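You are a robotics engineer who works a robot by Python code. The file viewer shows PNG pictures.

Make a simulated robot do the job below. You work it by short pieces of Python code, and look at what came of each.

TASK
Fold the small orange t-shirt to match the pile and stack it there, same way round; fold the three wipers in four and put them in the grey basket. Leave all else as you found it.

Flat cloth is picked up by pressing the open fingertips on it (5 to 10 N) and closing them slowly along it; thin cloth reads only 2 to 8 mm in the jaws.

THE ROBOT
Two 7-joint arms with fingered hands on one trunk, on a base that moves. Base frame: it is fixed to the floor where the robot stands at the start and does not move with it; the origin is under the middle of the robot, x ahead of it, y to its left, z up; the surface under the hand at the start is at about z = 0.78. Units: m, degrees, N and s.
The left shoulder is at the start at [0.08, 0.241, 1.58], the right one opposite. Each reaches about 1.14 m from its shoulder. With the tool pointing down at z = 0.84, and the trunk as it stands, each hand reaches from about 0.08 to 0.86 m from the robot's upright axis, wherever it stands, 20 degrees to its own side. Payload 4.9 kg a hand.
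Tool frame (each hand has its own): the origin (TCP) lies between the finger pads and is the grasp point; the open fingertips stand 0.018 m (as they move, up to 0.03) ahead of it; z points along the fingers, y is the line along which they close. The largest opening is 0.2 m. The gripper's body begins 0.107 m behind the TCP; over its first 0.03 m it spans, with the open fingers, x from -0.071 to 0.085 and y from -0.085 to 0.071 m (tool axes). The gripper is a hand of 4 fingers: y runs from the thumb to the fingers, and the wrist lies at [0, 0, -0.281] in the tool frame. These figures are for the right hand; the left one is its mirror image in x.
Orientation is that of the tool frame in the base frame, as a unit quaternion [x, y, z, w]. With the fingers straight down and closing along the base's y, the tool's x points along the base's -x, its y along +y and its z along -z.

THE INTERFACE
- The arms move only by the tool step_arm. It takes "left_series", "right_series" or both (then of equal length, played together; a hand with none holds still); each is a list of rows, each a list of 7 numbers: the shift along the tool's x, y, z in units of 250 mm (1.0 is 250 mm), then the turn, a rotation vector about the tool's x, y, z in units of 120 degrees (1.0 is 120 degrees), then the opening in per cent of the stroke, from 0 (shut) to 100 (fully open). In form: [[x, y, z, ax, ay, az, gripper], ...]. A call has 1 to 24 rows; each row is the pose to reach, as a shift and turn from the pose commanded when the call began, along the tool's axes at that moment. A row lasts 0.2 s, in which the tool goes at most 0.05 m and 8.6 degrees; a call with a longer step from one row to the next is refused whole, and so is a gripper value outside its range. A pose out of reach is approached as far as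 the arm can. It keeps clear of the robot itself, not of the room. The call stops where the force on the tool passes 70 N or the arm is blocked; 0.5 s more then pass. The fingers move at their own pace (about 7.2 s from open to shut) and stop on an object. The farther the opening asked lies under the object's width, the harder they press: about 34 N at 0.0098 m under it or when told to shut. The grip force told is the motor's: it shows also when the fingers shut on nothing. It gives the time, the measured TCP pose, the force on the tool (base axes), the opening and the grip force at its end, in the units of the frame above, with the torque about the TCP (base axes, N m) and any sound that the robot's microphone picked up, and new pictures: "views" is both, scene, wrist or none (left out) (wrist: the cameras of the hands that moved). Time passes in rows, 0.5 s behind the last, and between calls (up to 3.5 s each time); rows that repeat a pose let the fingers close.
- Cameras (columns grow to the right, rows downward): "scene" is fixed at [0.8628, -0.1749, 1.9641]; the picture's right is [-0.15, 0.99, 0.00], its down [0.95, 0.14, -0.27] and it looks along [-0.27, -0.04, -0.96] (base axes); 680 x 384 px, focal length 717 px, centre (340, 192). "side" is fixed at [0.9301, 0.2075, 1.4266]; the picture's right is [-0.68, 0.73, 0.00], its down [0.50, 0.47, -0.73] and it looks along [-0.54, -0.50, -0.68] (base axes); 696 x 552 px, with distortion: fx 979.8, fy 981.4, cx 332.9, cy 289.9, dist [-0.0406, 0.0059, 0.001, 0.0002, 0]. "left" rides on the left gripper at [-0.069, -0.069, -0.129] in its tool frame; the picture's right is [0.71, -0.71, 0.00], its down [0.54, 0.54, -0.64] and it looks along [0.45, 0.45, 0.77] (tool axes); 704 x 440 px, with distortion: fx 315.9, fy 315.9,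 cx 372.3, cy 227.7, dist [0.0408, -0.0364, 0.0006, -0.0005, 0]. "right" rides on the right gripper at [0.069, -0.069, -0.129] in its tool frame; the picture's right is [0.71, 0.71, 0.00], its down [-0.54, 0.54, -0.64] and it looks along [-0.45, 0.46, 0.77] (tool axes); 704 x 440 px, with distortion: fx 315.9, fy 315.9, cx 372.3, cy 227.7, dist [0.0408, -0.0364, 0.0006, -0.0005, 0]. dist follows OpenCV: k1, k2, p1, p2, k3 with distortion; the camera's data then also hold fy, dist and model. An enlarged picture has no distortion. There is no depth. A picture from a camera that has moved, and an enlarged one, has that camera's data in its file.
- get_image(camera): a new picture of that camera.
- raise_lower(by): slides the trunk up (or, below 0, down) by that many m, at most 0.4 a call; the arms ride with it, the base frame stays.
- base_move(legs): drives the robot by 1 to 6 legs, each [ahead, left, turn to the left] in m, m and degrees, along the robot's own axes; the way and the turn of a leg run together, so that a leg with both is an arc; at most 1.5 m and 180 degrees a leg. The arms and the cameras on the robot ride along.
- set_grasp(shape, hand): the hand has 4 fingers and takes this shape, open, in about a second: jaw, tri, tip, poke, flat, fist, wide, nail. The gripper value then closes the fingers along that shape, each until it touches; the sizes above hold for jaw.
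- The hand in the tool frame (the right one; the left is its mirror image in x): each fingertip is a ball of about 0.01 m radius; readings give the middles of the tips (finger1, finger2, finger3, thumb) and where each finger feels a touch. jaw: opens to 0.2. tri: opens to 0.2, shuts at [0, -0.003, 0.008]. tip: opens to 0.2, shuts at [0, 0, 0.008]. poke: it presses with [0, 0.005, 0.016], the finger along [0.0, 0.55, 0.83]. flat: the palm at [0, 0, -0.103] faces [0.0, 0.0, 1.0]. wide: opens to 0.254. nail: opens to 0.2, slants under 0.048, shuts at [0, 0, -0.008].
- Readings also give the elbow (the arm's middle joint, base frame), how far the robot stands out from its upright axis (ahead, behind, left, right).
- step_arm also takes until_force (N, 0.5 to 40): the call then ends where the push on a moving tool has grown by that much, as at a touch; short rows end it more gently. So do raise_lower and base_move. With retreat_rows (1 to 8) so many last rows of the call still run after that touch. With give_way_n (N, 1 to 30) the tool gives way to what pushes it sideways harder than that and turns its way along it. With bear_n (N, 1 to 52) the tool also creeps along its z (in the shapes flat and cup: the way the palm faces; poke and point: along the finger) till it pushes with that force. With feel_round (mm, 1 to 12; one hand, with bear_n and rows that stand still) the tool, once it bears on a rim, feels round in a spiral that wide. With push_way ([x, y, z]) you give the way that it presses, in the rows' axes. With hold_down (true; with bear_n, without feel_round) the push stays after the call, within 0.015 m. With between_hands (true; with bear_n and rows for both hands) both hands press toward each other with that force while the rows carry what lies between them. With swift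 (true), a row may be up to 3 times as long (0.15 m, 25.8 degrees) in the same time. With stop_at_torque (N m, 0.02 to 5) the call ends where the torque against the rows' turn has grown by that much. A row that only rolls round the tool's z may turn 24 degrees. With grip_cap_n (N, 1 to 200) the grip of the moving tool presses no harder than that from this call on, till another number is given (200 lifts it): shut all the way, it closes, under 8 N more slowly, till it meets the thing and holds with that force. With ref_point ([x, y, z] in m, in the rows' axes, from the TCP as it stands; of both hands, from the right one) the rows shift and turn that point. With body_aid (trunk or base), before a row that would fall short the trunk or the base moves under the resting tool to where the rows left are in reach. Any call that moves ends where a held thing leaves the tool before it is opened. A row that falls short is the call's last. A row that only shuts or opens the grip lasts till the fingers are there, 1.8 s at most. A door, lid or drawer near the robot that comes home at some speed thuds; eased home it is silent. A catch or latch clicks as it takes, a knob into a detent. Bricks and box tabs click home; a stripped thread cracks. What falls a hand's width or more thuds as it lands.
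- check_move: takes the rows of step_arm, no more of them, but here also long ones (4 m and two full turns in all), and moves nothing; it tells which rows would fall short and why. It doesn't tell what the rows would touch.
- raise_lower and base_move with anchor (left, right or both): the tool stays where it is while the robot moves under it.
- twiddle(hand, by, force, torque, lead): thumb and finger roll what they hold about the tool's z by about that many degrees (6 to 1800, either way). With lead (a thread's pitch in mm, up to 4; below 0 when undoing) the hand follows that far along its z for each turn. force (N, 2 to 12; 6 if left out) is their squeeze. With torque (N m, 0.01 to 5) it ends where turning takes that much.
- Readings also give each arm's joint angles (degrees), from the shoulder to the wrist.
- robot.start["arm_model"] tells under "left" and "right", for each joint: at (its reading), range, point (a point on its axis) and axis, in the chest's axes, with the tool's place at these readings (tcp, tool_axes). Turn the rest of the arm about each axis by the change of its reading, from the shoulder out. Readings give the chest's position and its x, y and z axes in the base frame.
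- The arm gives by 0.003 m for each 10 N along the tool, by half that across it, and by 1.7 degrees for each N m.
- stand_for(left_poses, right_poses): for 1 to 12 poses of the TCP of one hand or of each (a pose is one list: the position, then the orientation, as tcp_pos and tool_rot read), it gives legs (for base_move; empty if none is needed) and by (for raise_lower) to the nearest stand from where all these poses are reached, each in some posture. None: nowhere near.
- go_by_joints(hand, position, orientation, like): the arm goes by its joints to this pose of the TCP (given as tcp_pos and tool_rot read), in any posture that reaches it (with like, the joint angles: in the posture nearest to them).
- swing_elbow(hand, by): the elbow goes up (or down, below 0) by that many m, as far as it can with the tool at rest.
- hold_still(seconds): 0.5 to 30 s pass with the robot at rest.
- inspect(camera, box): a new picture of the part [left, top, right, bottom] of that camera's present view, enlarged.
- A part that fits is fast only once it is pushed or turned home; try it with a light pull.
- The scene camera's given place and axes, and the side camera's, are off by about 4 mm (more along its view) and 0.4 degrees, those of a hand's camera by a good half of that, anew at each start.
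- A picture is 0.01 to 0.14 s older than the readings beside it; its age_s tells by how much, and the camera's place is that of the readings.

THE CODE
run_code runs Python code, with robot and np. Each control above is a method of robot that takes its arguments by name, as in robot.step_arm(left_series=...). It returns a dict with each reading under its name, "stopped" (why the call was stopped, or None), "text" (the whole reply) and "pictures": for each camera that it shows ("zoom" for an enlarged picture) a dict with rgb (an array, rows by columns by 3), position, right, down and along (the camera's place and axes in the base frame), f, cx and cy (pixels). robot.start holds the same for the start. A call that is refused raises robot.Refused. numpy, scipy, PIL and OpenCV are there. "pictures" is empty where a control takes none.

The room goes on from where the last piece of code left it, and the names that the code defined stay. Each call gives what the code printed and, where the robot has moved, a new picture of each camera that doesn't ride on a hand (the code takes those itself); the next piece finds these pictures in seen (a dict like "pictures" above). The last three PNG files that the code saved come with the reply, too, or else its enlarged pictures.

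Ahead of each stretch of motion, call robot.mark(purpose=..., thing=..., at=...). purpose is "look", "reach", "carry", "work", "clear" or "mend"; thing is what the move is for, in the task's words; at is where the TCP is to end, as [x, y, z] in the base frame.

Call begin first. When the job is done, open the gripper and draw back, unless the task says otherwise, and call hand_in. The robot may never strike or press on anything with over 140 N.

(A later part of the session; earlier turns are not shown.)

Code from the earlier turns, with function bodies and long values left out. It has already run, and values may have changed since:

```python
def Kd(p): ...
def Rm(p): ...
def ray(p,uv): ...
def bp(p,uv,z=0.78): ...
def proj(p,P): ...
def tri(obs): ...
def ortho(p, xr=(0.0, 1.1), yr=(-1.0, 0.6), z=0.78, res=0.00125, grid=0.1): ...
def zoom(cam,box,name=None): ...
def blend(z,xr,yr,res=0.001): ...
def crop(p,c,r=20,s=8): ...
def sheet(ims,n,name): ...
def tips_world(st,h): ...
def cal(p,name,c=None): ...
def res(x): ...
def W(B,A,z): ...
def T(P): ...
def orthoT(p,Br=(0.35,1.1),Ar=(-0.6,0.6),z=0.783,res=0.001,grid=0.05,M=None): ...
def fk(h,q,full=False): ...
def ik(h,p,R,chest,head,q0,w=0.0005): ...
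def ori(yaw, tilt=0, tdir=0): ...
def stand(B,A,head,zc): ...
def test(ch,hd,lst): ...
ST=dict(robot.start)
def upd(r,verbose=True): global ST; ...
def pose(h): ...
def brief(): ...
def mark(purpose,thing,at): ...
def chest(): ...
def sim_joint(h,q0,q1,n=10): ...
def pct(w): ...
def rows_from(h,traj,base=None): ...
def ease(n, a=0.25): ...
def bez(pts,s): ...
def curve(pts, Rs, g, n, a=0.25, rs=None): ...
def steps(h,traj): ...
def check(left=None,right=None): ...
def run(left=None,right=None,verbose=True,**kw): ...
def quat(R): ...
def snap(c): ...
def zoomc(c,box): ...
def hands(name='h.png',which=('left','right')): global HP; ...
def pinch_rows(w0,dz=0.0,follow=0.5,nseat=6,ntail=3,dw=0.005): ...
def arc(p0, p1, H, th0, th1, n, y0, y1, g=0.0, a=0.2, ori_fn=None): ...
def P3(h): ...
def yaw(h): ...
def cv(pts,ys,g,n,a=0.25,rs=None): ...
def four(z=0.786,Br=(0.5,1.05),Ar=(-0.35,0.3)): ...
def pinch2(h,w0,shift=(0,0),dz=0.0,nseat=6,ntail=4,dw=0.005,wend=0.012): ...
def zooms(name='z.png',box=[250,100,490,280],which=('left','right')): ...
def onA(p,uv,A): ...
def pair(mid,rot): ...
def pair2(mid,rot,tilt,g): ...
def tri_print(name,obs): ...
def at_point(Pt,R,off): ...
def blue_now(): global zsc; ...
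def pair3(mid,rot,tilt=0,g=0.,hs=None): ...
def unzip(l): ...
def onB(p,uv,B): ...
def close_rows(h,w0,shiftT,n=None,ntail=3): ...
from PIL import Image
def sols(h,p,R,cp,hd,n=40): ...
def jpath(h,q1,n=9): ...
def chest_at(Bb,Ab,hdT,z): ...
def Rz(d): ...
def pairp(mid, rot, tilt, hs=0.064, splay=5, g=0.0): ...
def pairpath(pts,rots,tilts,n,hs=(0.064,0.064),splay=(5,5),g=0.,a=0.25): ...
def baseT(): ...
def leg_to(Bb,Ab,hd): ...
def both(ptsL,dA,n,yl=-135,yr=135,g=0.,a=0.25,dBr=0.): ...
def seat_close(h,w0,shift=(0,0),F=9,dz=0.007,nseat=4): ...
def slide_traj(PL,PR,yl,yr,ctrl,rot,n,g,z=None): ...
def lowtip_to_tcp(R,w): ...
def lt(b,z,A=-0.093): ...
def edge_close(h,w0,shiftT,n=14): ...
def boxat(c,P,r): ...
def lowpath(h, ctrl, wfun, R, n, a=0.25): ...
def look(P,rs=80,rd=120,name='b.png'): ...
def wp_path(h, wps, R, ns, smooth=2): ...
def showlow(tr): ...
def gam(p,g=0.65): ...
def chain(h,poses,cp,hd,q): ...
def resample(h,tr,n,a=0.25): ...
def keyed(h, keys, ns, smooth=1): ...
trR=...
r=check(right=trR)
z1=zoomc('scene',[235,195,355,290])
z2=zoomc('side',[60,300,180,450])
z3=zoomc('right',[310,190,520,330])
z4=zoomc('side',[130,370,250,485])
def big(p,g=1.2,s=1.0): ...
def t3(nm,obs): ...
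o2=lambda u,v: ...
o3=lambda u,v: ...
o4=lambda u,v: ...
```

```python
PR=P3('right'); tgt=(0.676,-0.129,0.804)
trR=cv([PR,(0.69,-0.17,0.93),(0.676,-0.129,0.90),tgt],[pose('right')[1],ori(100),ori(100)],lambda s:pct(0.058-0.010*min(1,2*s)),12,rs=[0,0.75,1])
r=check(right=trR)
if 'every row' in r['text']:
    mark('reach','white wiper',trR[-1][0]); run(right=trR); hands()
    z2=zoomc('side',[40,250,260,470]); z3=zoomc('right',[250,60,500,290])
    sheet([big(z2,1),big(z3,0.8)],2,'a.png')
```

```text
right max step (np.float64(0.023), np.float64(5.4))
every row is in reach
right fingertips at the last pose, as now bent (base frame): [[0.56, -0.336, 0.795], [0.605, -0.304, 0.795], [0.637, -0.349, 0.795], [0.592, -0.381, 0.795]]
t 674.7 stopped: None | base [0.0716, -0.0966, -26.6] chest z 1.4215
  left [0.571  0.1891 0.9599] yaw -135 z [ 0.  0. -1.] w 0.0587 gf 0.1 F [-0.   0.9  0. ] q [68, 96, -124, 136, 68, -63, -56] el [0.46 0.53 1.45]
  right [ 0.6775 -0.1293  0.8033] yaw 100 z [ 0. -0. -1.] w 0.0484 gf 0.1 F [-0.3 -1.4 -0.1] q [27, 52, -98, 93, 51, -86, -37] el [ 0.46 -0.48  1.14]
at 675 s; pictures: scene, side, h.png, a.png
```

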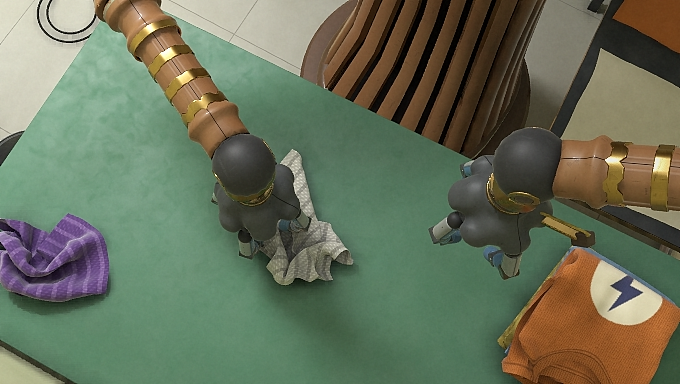

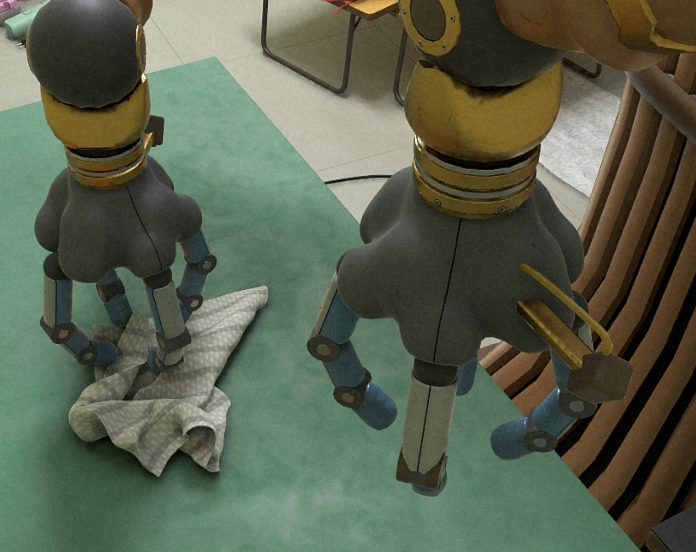

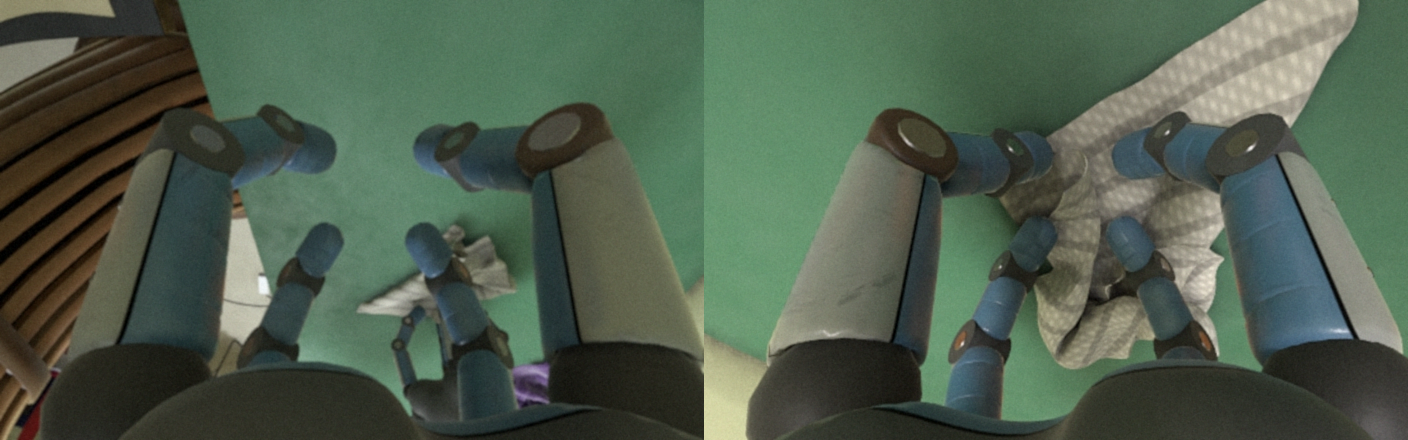

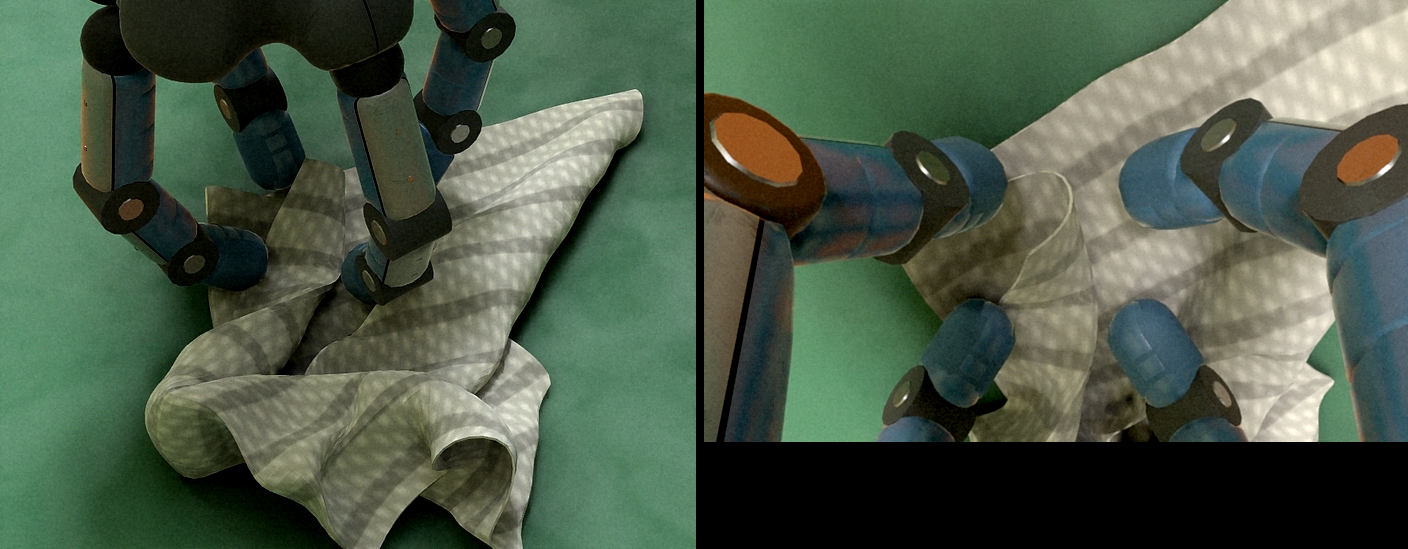

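```python
mark('reach','white wiper',W(0.677,-0.129,0.80))
tr=close_rows('right',0.048,(0.0,0.0,-0.004),n=9,ntail=3)
run(right=tr)
if not ST['stopped']:
    PR=P3('right')
    trR=cv([PR,(0.68,-0.135,0.83),(0.705,-0.19,0.835)],[pose('right')[1],ori(118)],0.,7)
    mark('work','white wiper',trR[-1][0]); run(right=trR)
hands()
z1=zoomc('scene',[225,165,385,305]); z2=zoomc('side',[30,270,260,500]); z3=zoomc('right',[250,60,500,290])
sheet([big(z1,1),big(z2,1),big(z3,0.8)],2,'a.png')
```

```text
t 679.1 stopped: None | base [0.0716, -0.0966, -26.6] chest z 1.4215
  left [0.571  0.1891 0.9599] yaw -135 z [ 0.  0. -1.] w 0.0587 gf 0.1 F [0.1 1.  0. ] q [68, 96, -124, 136, 68, -63, -56] el [0.46 0.53 1.45]
  right [ 0.6777 -0.1288  0.8002] yaw 100 z [ 0. -0. -1.] w 0.0253 gf 25.1 F [-0.4 -0.4 -0.2] q [26, 52, -98, 93, 51, -86, -37] el [ 0.46 -0.48  1.14]
t 681.1 stopped: None | base [0.0716, -0.0966, -26.6] chest z 1.4224
  left [0.571  0.1892 0.9599] yaw -135 z [ 0.  0. -1.] w 0.0587 gf 0.0 F [0.2 1.  0. ] q [68, 96, -124, 136, 68, -63, -56] el [0.46 0.53 1.45]
  right [ 0.7047 -0.1902  0.834 ] yaw 118 z [-0.  0. -1.] w 0.0252 gf 25.5 F [-0.8  0.1 -0.4] q [32, 58, -99, 94, 57, -84, -58] el [ 0.46 -0.53  1.18]
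at 681 s; pictures: scene, side, h.png, a.png
```

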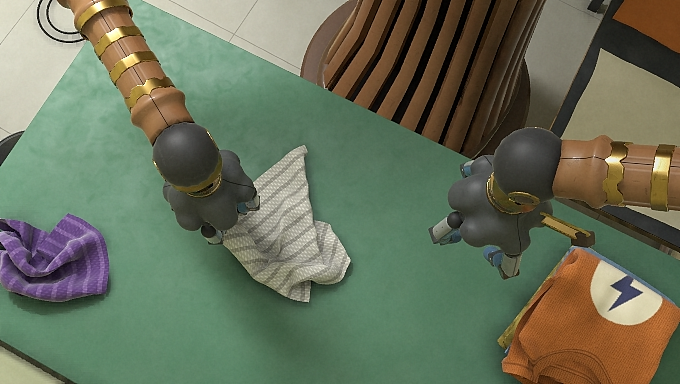

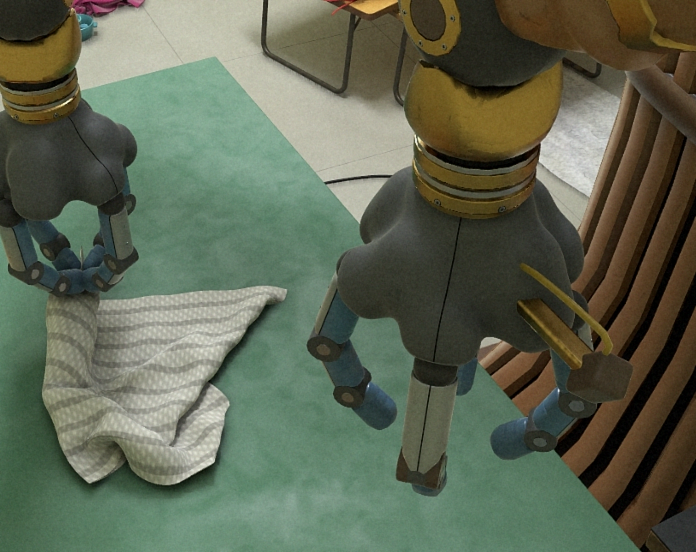

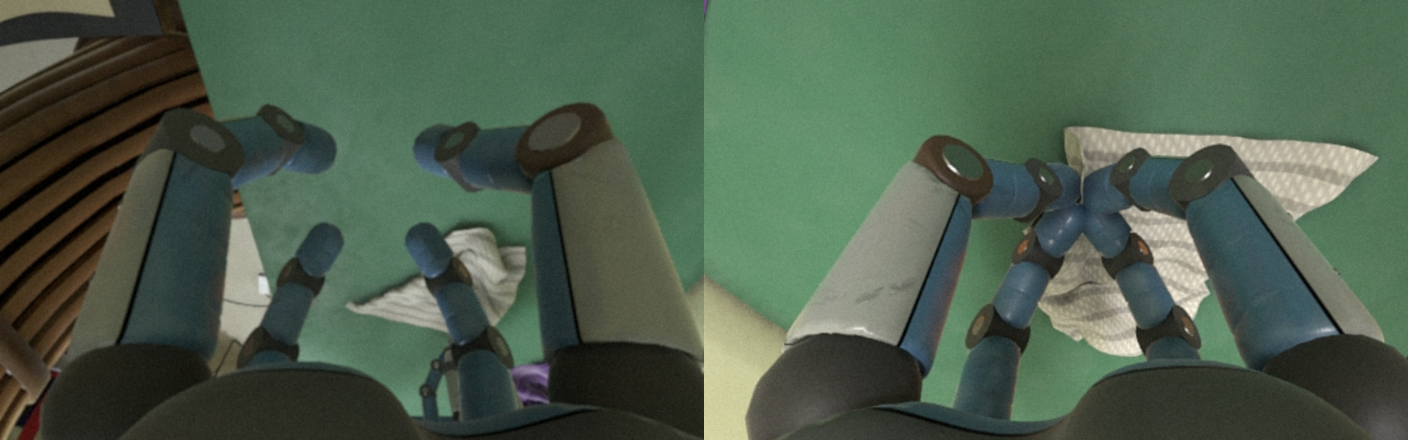

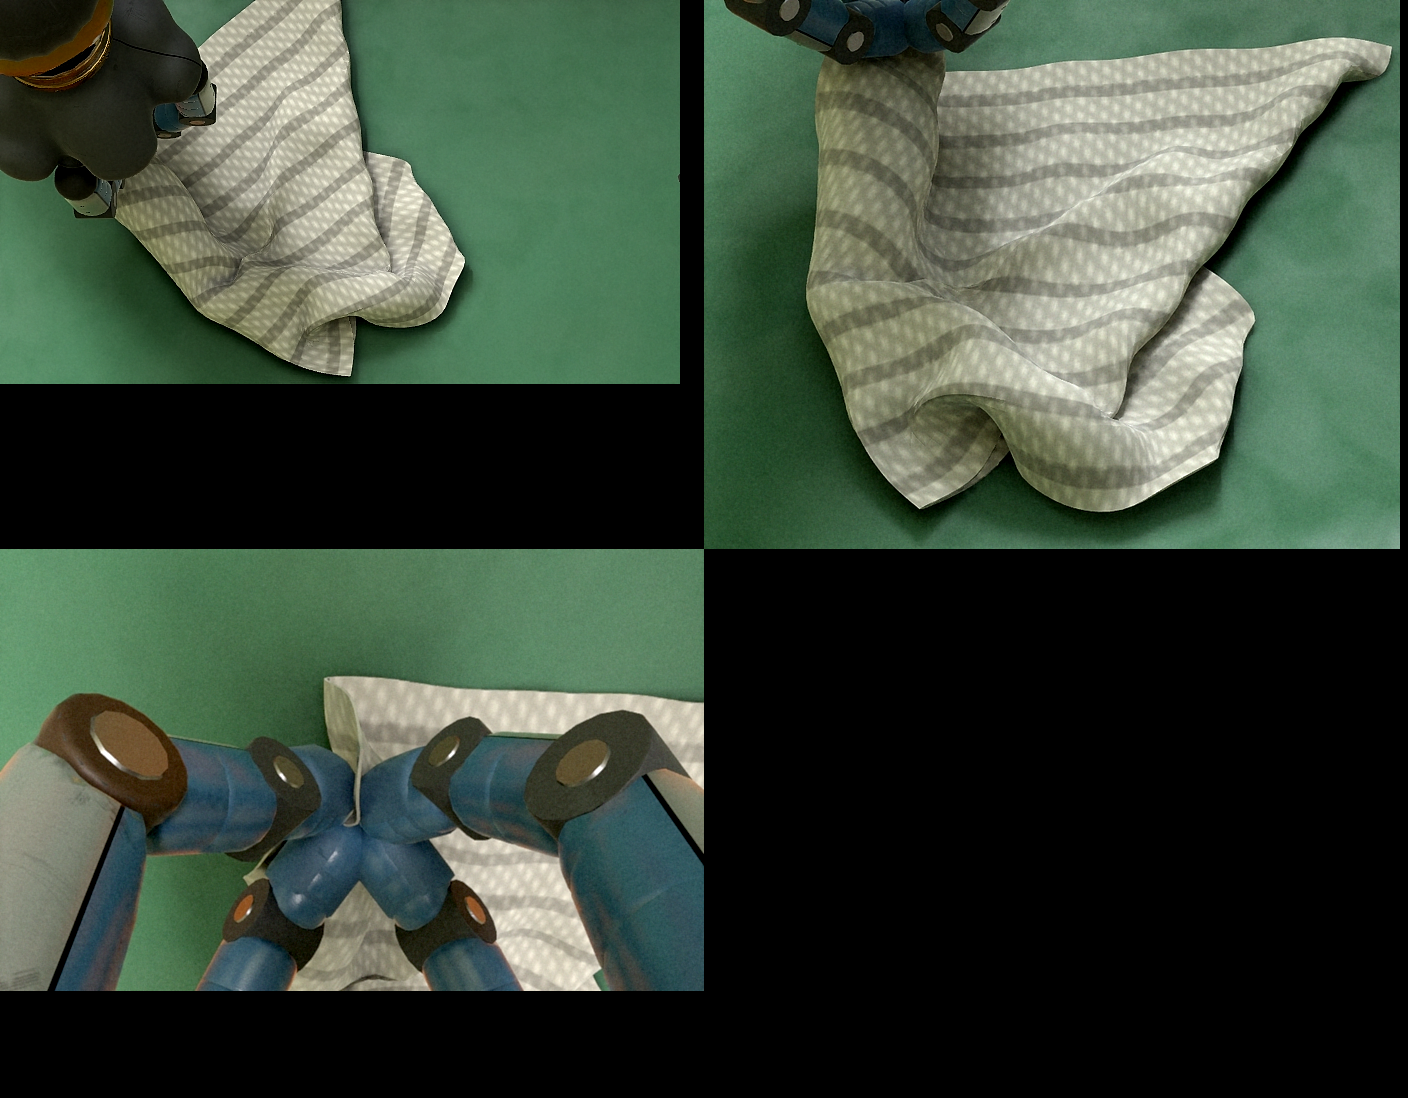

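```python
z1=zoomc('scene',[250,235,370,312]); z2=zoomc('side',[40,380,190,500])
sheet([big(z1,1),big(z2,1)],2,'a.png'); orthoT(z1,(0.62,0.82),(-0.14,0.08),0.784,0.0003,0.02).save('o.png')
```

```text
at 681 s; pictures: a.png, o.png
```

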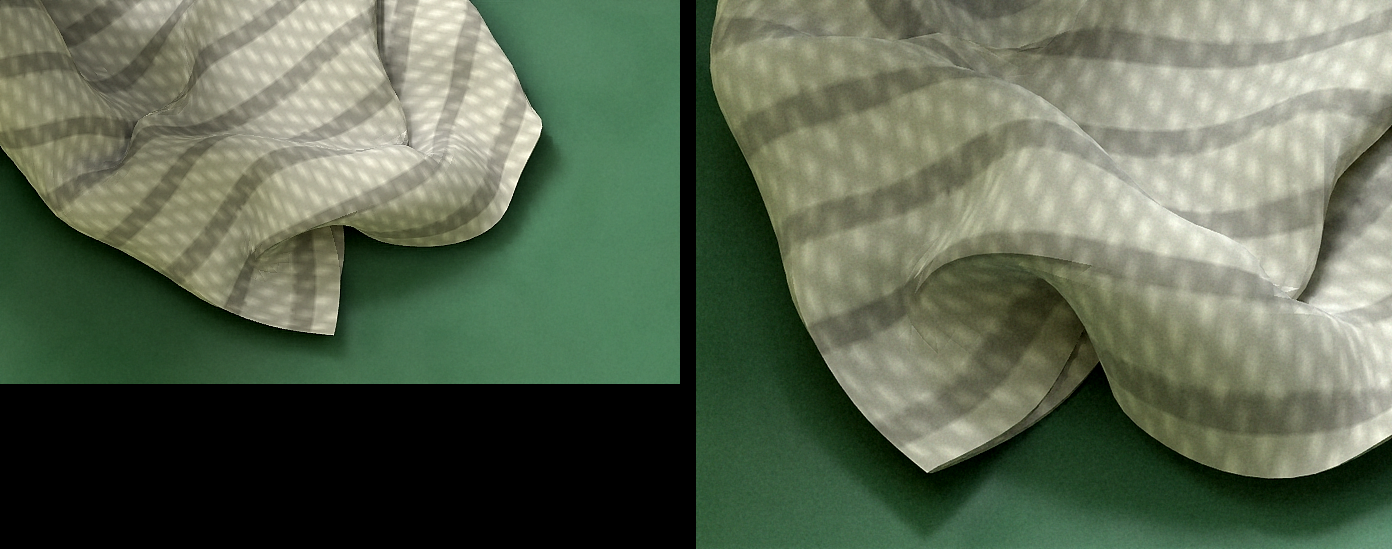

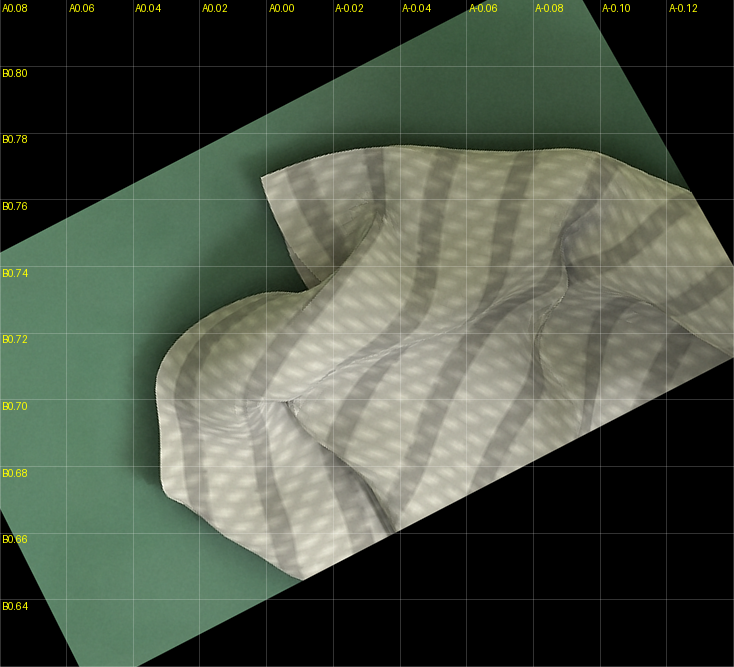

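```python
z1=zoomc('scene',[235,135,355,212]); z2=zoomc('side',[190,265,310,360]); z3=zoomc('right',[530,100,704,230]); z4=zoomc('left',[335,270,455,340])
sheet([big(z1,1),big(z2,1),big(z3,1),big(z4,1)],2,'a.png'); orthoT(z1,(0.49,0.67),(-0.22,-0.02),0.784,0.0003,0.02).save('o.png')
```

```text
at 681 s; pictures: a.png, o.png
```

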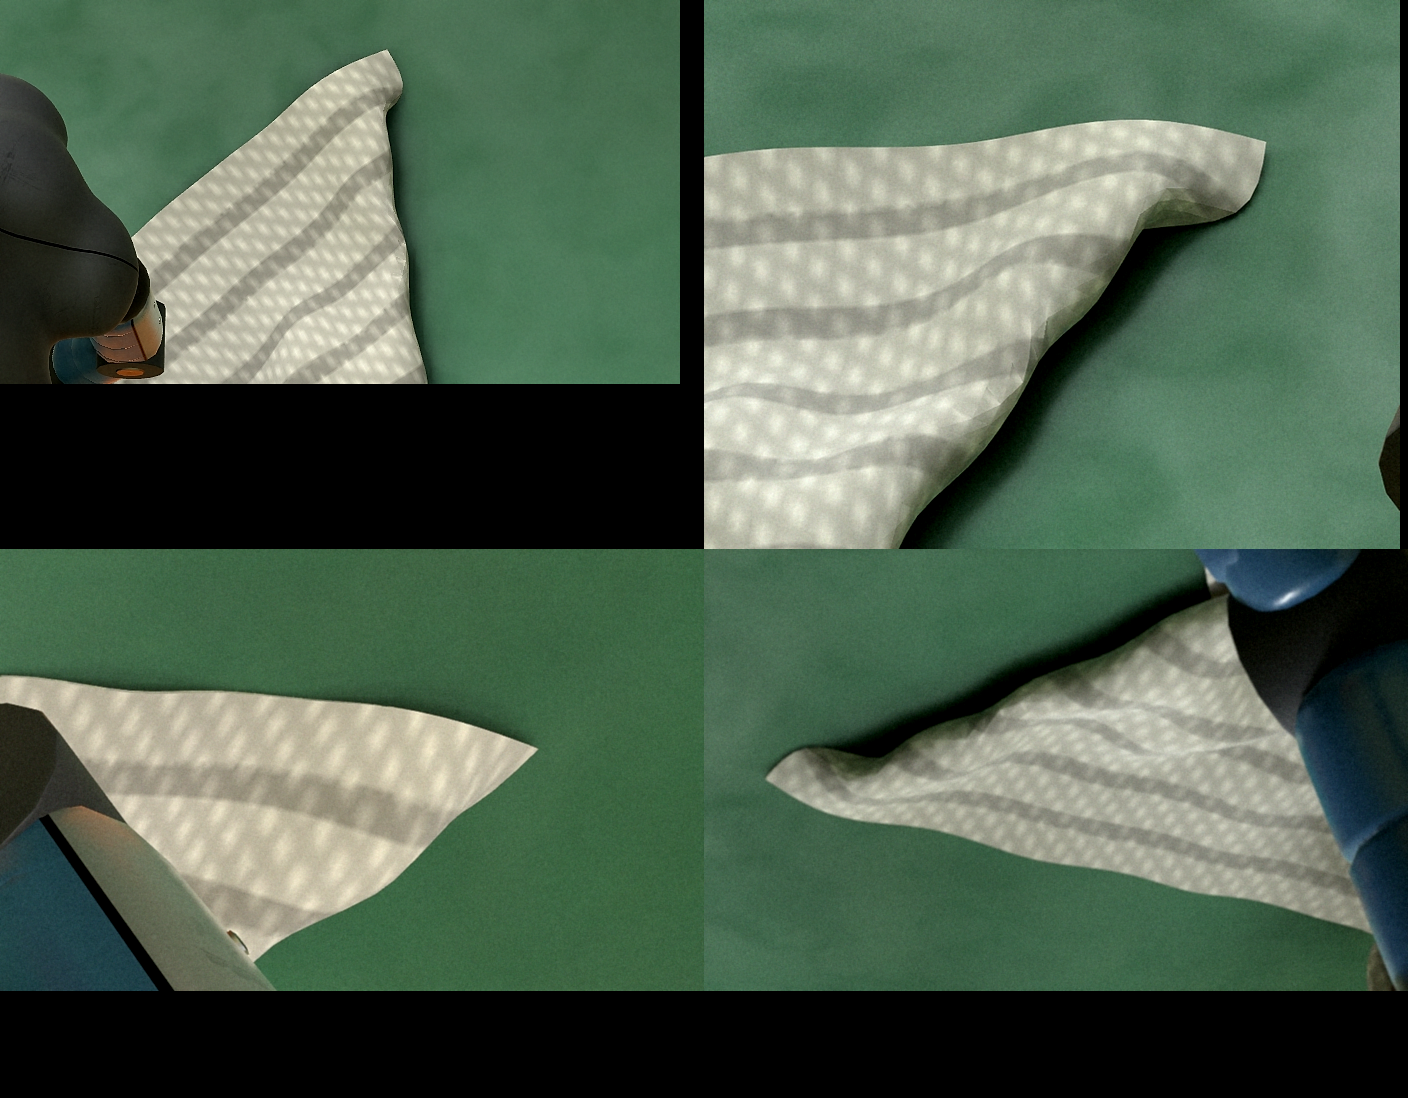

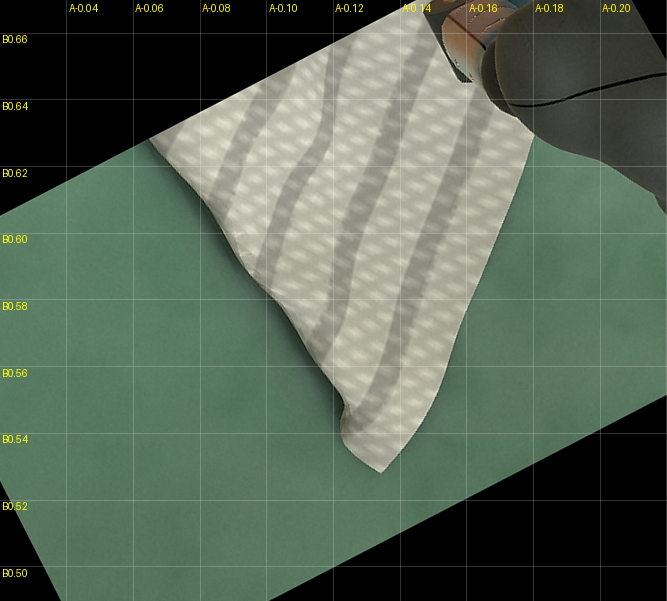

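```python
PL=P3('left'); PR=P3('right'); tgt=(0.549,-0.132,0.805)
trL=cv([PL,(0.54,0.0,0.96),(0.535,-0.125,0.92),tgt],[pose('left')[1],ori(-130,4,170)],lambda s:pct(0.058-0.003*s),15)
trR=cv([PR,(0.713,-0.19,0.83)],[pose('right')[1],ori(135,3,-10)],0.,15)
r=check(left=trL,right=trR)
if 'every row' in r['text']:
    mark('reach','white wiper',trL[-1][0]); run(left=trL,right=trR); hands(); look((0.56,-0.13,0.80),70,100,'b.png')
```

```text
left max step (np.float64(0.0322), np.float64(0.5))
right max step (np.float64(0.0007), np.float64(1.4))
every row is in reach
left fingertips at the last pose, as now bent (base frame): [[0.457, -0.271, 0.794], [0.443, -0.324, 0.795], [0.497, -0.338, 0.799], [0.511, -0.284, 0.798]]
right fingertips at the last pose, as now bent (base frame): [[0.602, -0.416, 0.828], [0.607, -0.403, 0.828], [0.621, -0.409, 0.829], [0.618, -0.424, 0.826]]
t 685.2 stopped: None | base [0.0716, -0.0966, -26.6] chest z 1.4228
  left [ 0.5495 -0.1324  0.8041] yaw -130 z [ 0.06 -0.01 -1.  ] w 0.0554 gf 0.1 F [ 0.3  0.5 -0.2] q [26, 68, -122, 113, 51, -73, -22] el [0.61 0.25 1.23]
  right [ 0.7132 -0.19    0.8298] yaw 135 z [-0.05  0.01 -1.  ] w 0.0252 gf 25.1 F [-1.   0.3 -0.1] q [29, 60, -100, 90, 62, -83, -77] el [ 0.48 -0.52  1.19]
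at 685 s; pictures: scene, side, h.png, b.png
```

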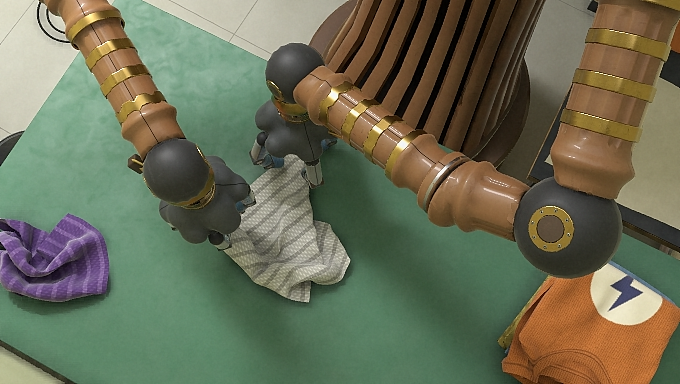

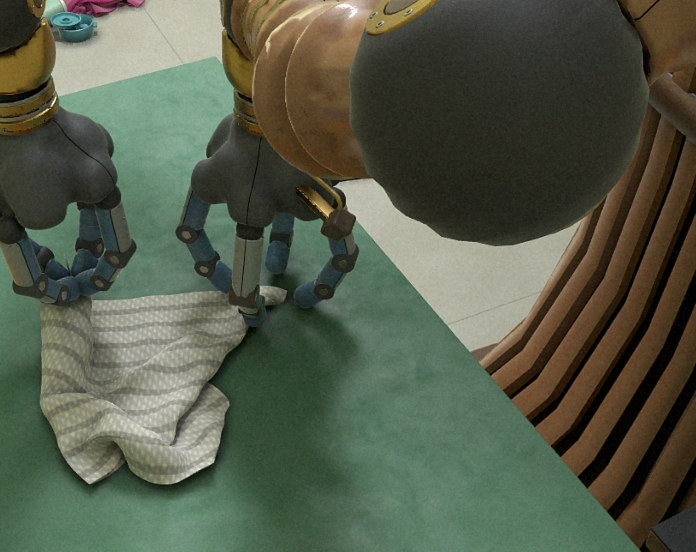

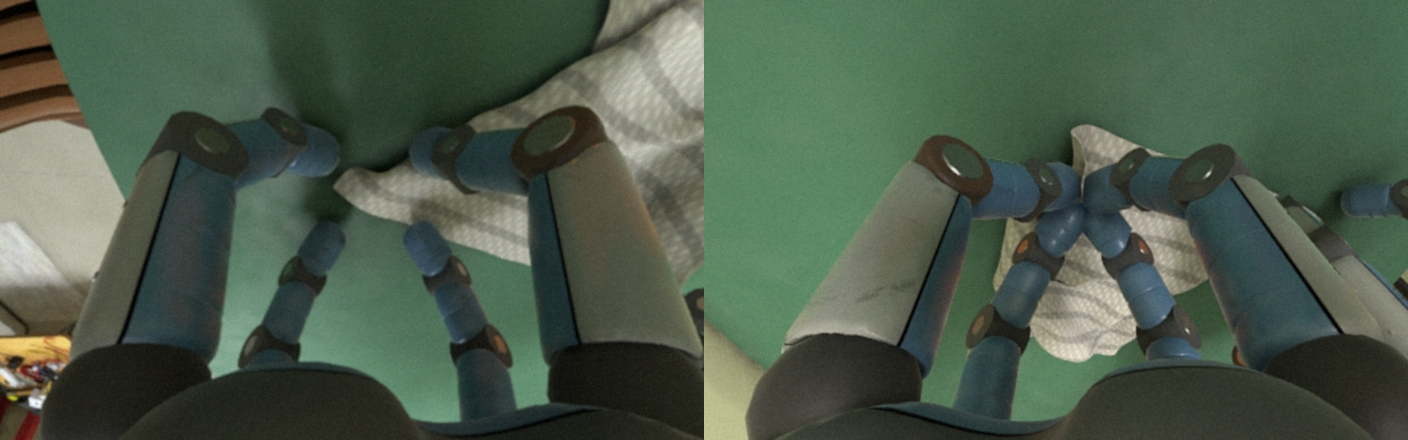

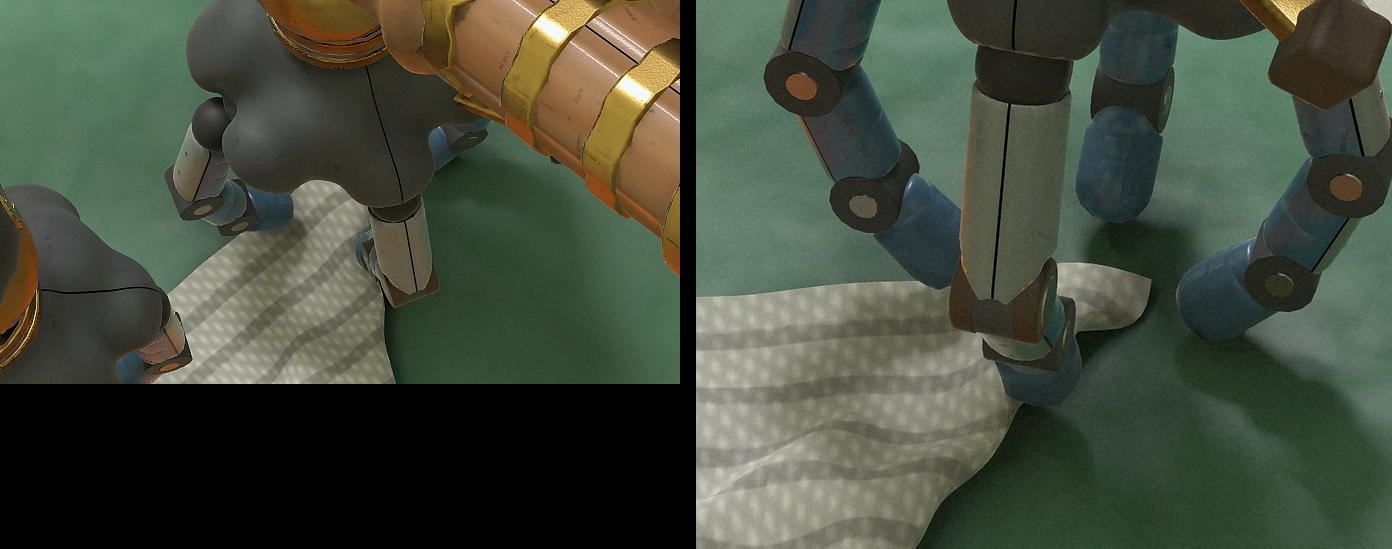

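```python
mark('reach','white wiper',W(0.555,-0.132,0.795))
ok=seat_close('left',0.055,shift=(0.006,0.0),F=9)
hands(); look((0.56,-0.13,0.80),70,100,'b.png')
```

```text
seat [ 0.5495 -0.1324  0.8006] [-0.7, 2.5, 12.6]
None 0.0276 25.3
t 690.4 stopped: None | base [0.0715, -0.0966, -26.6] chest z 1.4228
  left [ 0.5552 -0.1327  0.7932] yaw -130 z [ 0.06 -0.01 -1.  ] w 0.0276 gf 25.3 F [-1.   1.4  8.9] q [26, 67, -122, 111, 51, -72, -23] el [0.6  0.25 1.23]
  right [ 0.713  -0.1899  0.83  ] yaw 135 z [-0.05  0.01 -1.  ] w 0.0252 gf 24.7 F [-1.2 -0.3 -1.1] q [29, 60, -100, 90, 62, -83, -77] el [ 0.48 -0.52  1.19]
at 690 s; pictures: scene, side, h.png, b.png
```

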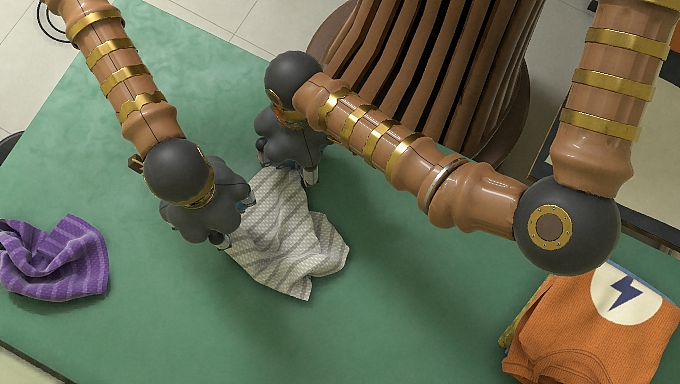

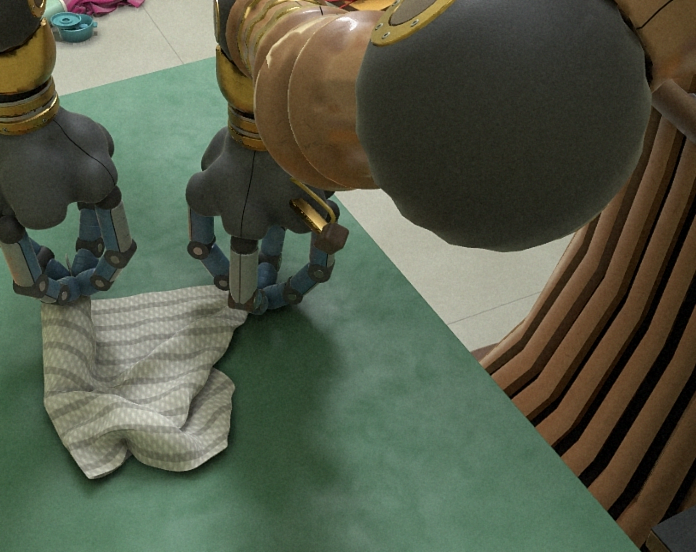

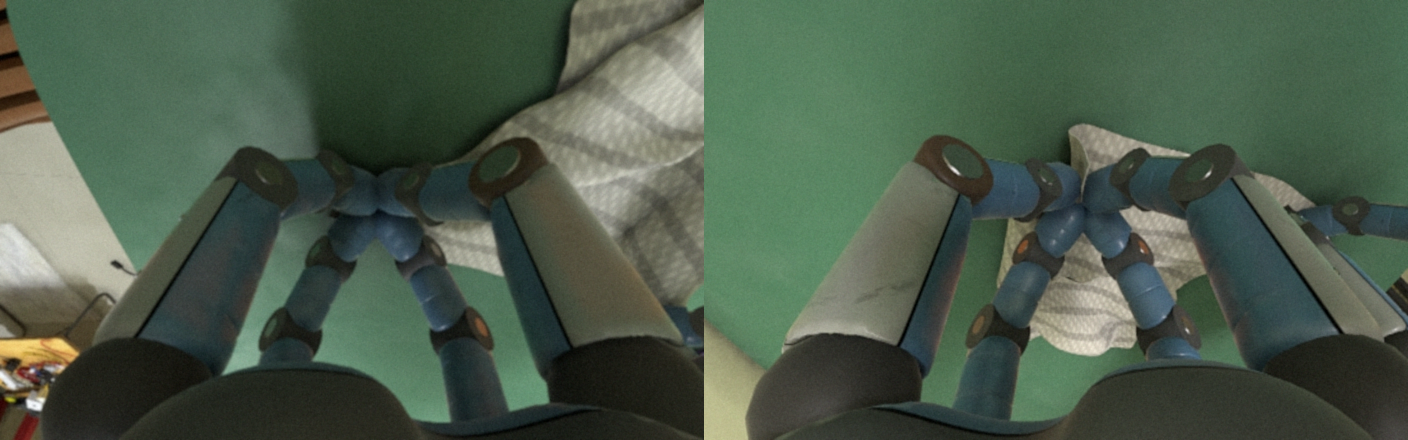

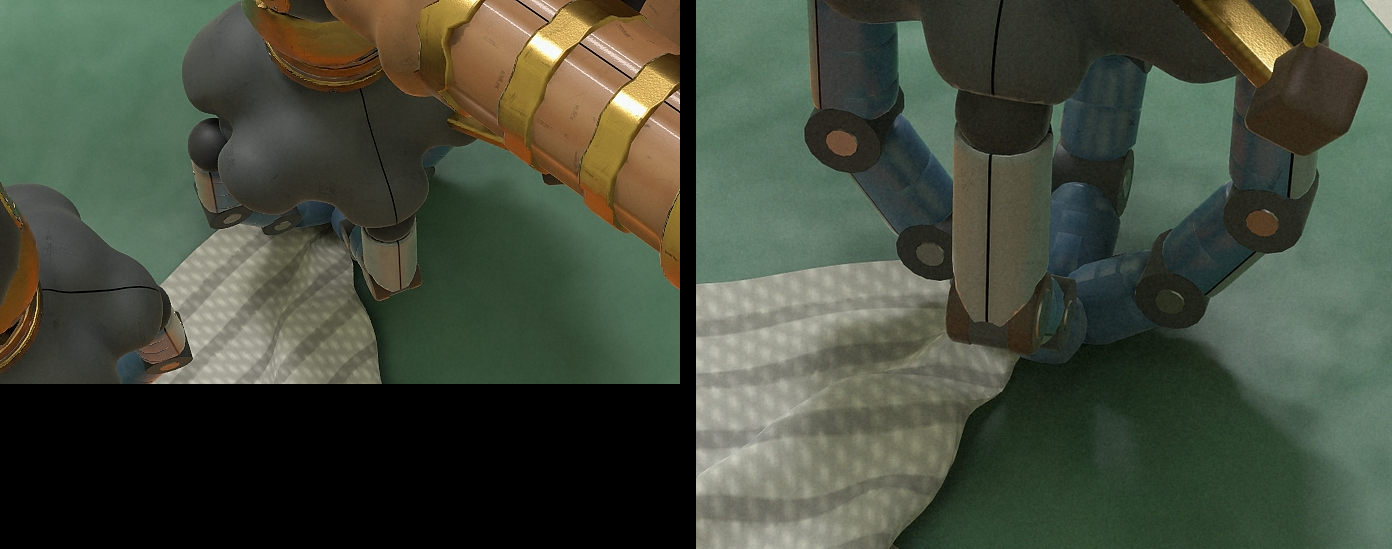

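```python
PL=P3('left'); PR=P3('right')
trL=cv([PL,(0.555,-0.133,0.84),(0.548,-0.14,0.89)],[pose('left')[1],ori(-133,2,170)],0.,7)
trR=cv([PR,(0.72,-0.185,0.86),(0.735,-0.175,0.89)],[pose('right')[1],ori(135,2,-10)],0.,7)
mark('work','white wiper',trL[-1][0]); run(left=trL,right=trR); hands(); look((0.62,-0.13,0.84),90,130,'b.png')
```

```text
t 692.3 stopped: None | base [0.0716, -0.0966, -26.6] chest z 1.4228
  left [ 0.5486 -0.1398  0.887 ] yaw -133 z [ 0.04 -0.   -1.  ] w 0.0231 gf 24.7 F [-0.4 -0.4 -0.2] q [25, 74, -116, 120, 60, -78, -24] el [0.62 0.25 1.28]
  right [ 0.7351 -0.1749  0.8906] yaw 135 z [-0.04  0.01 -1.  ] w 0.025 gf 24.9 F [-1.3  0.1 -0.7] q [27, 64, -96, 91, 66, -86, -76] el [ 0.5  -0.51  1.23]
at 692 s; pictures: scene, side, h.png, b.png
```

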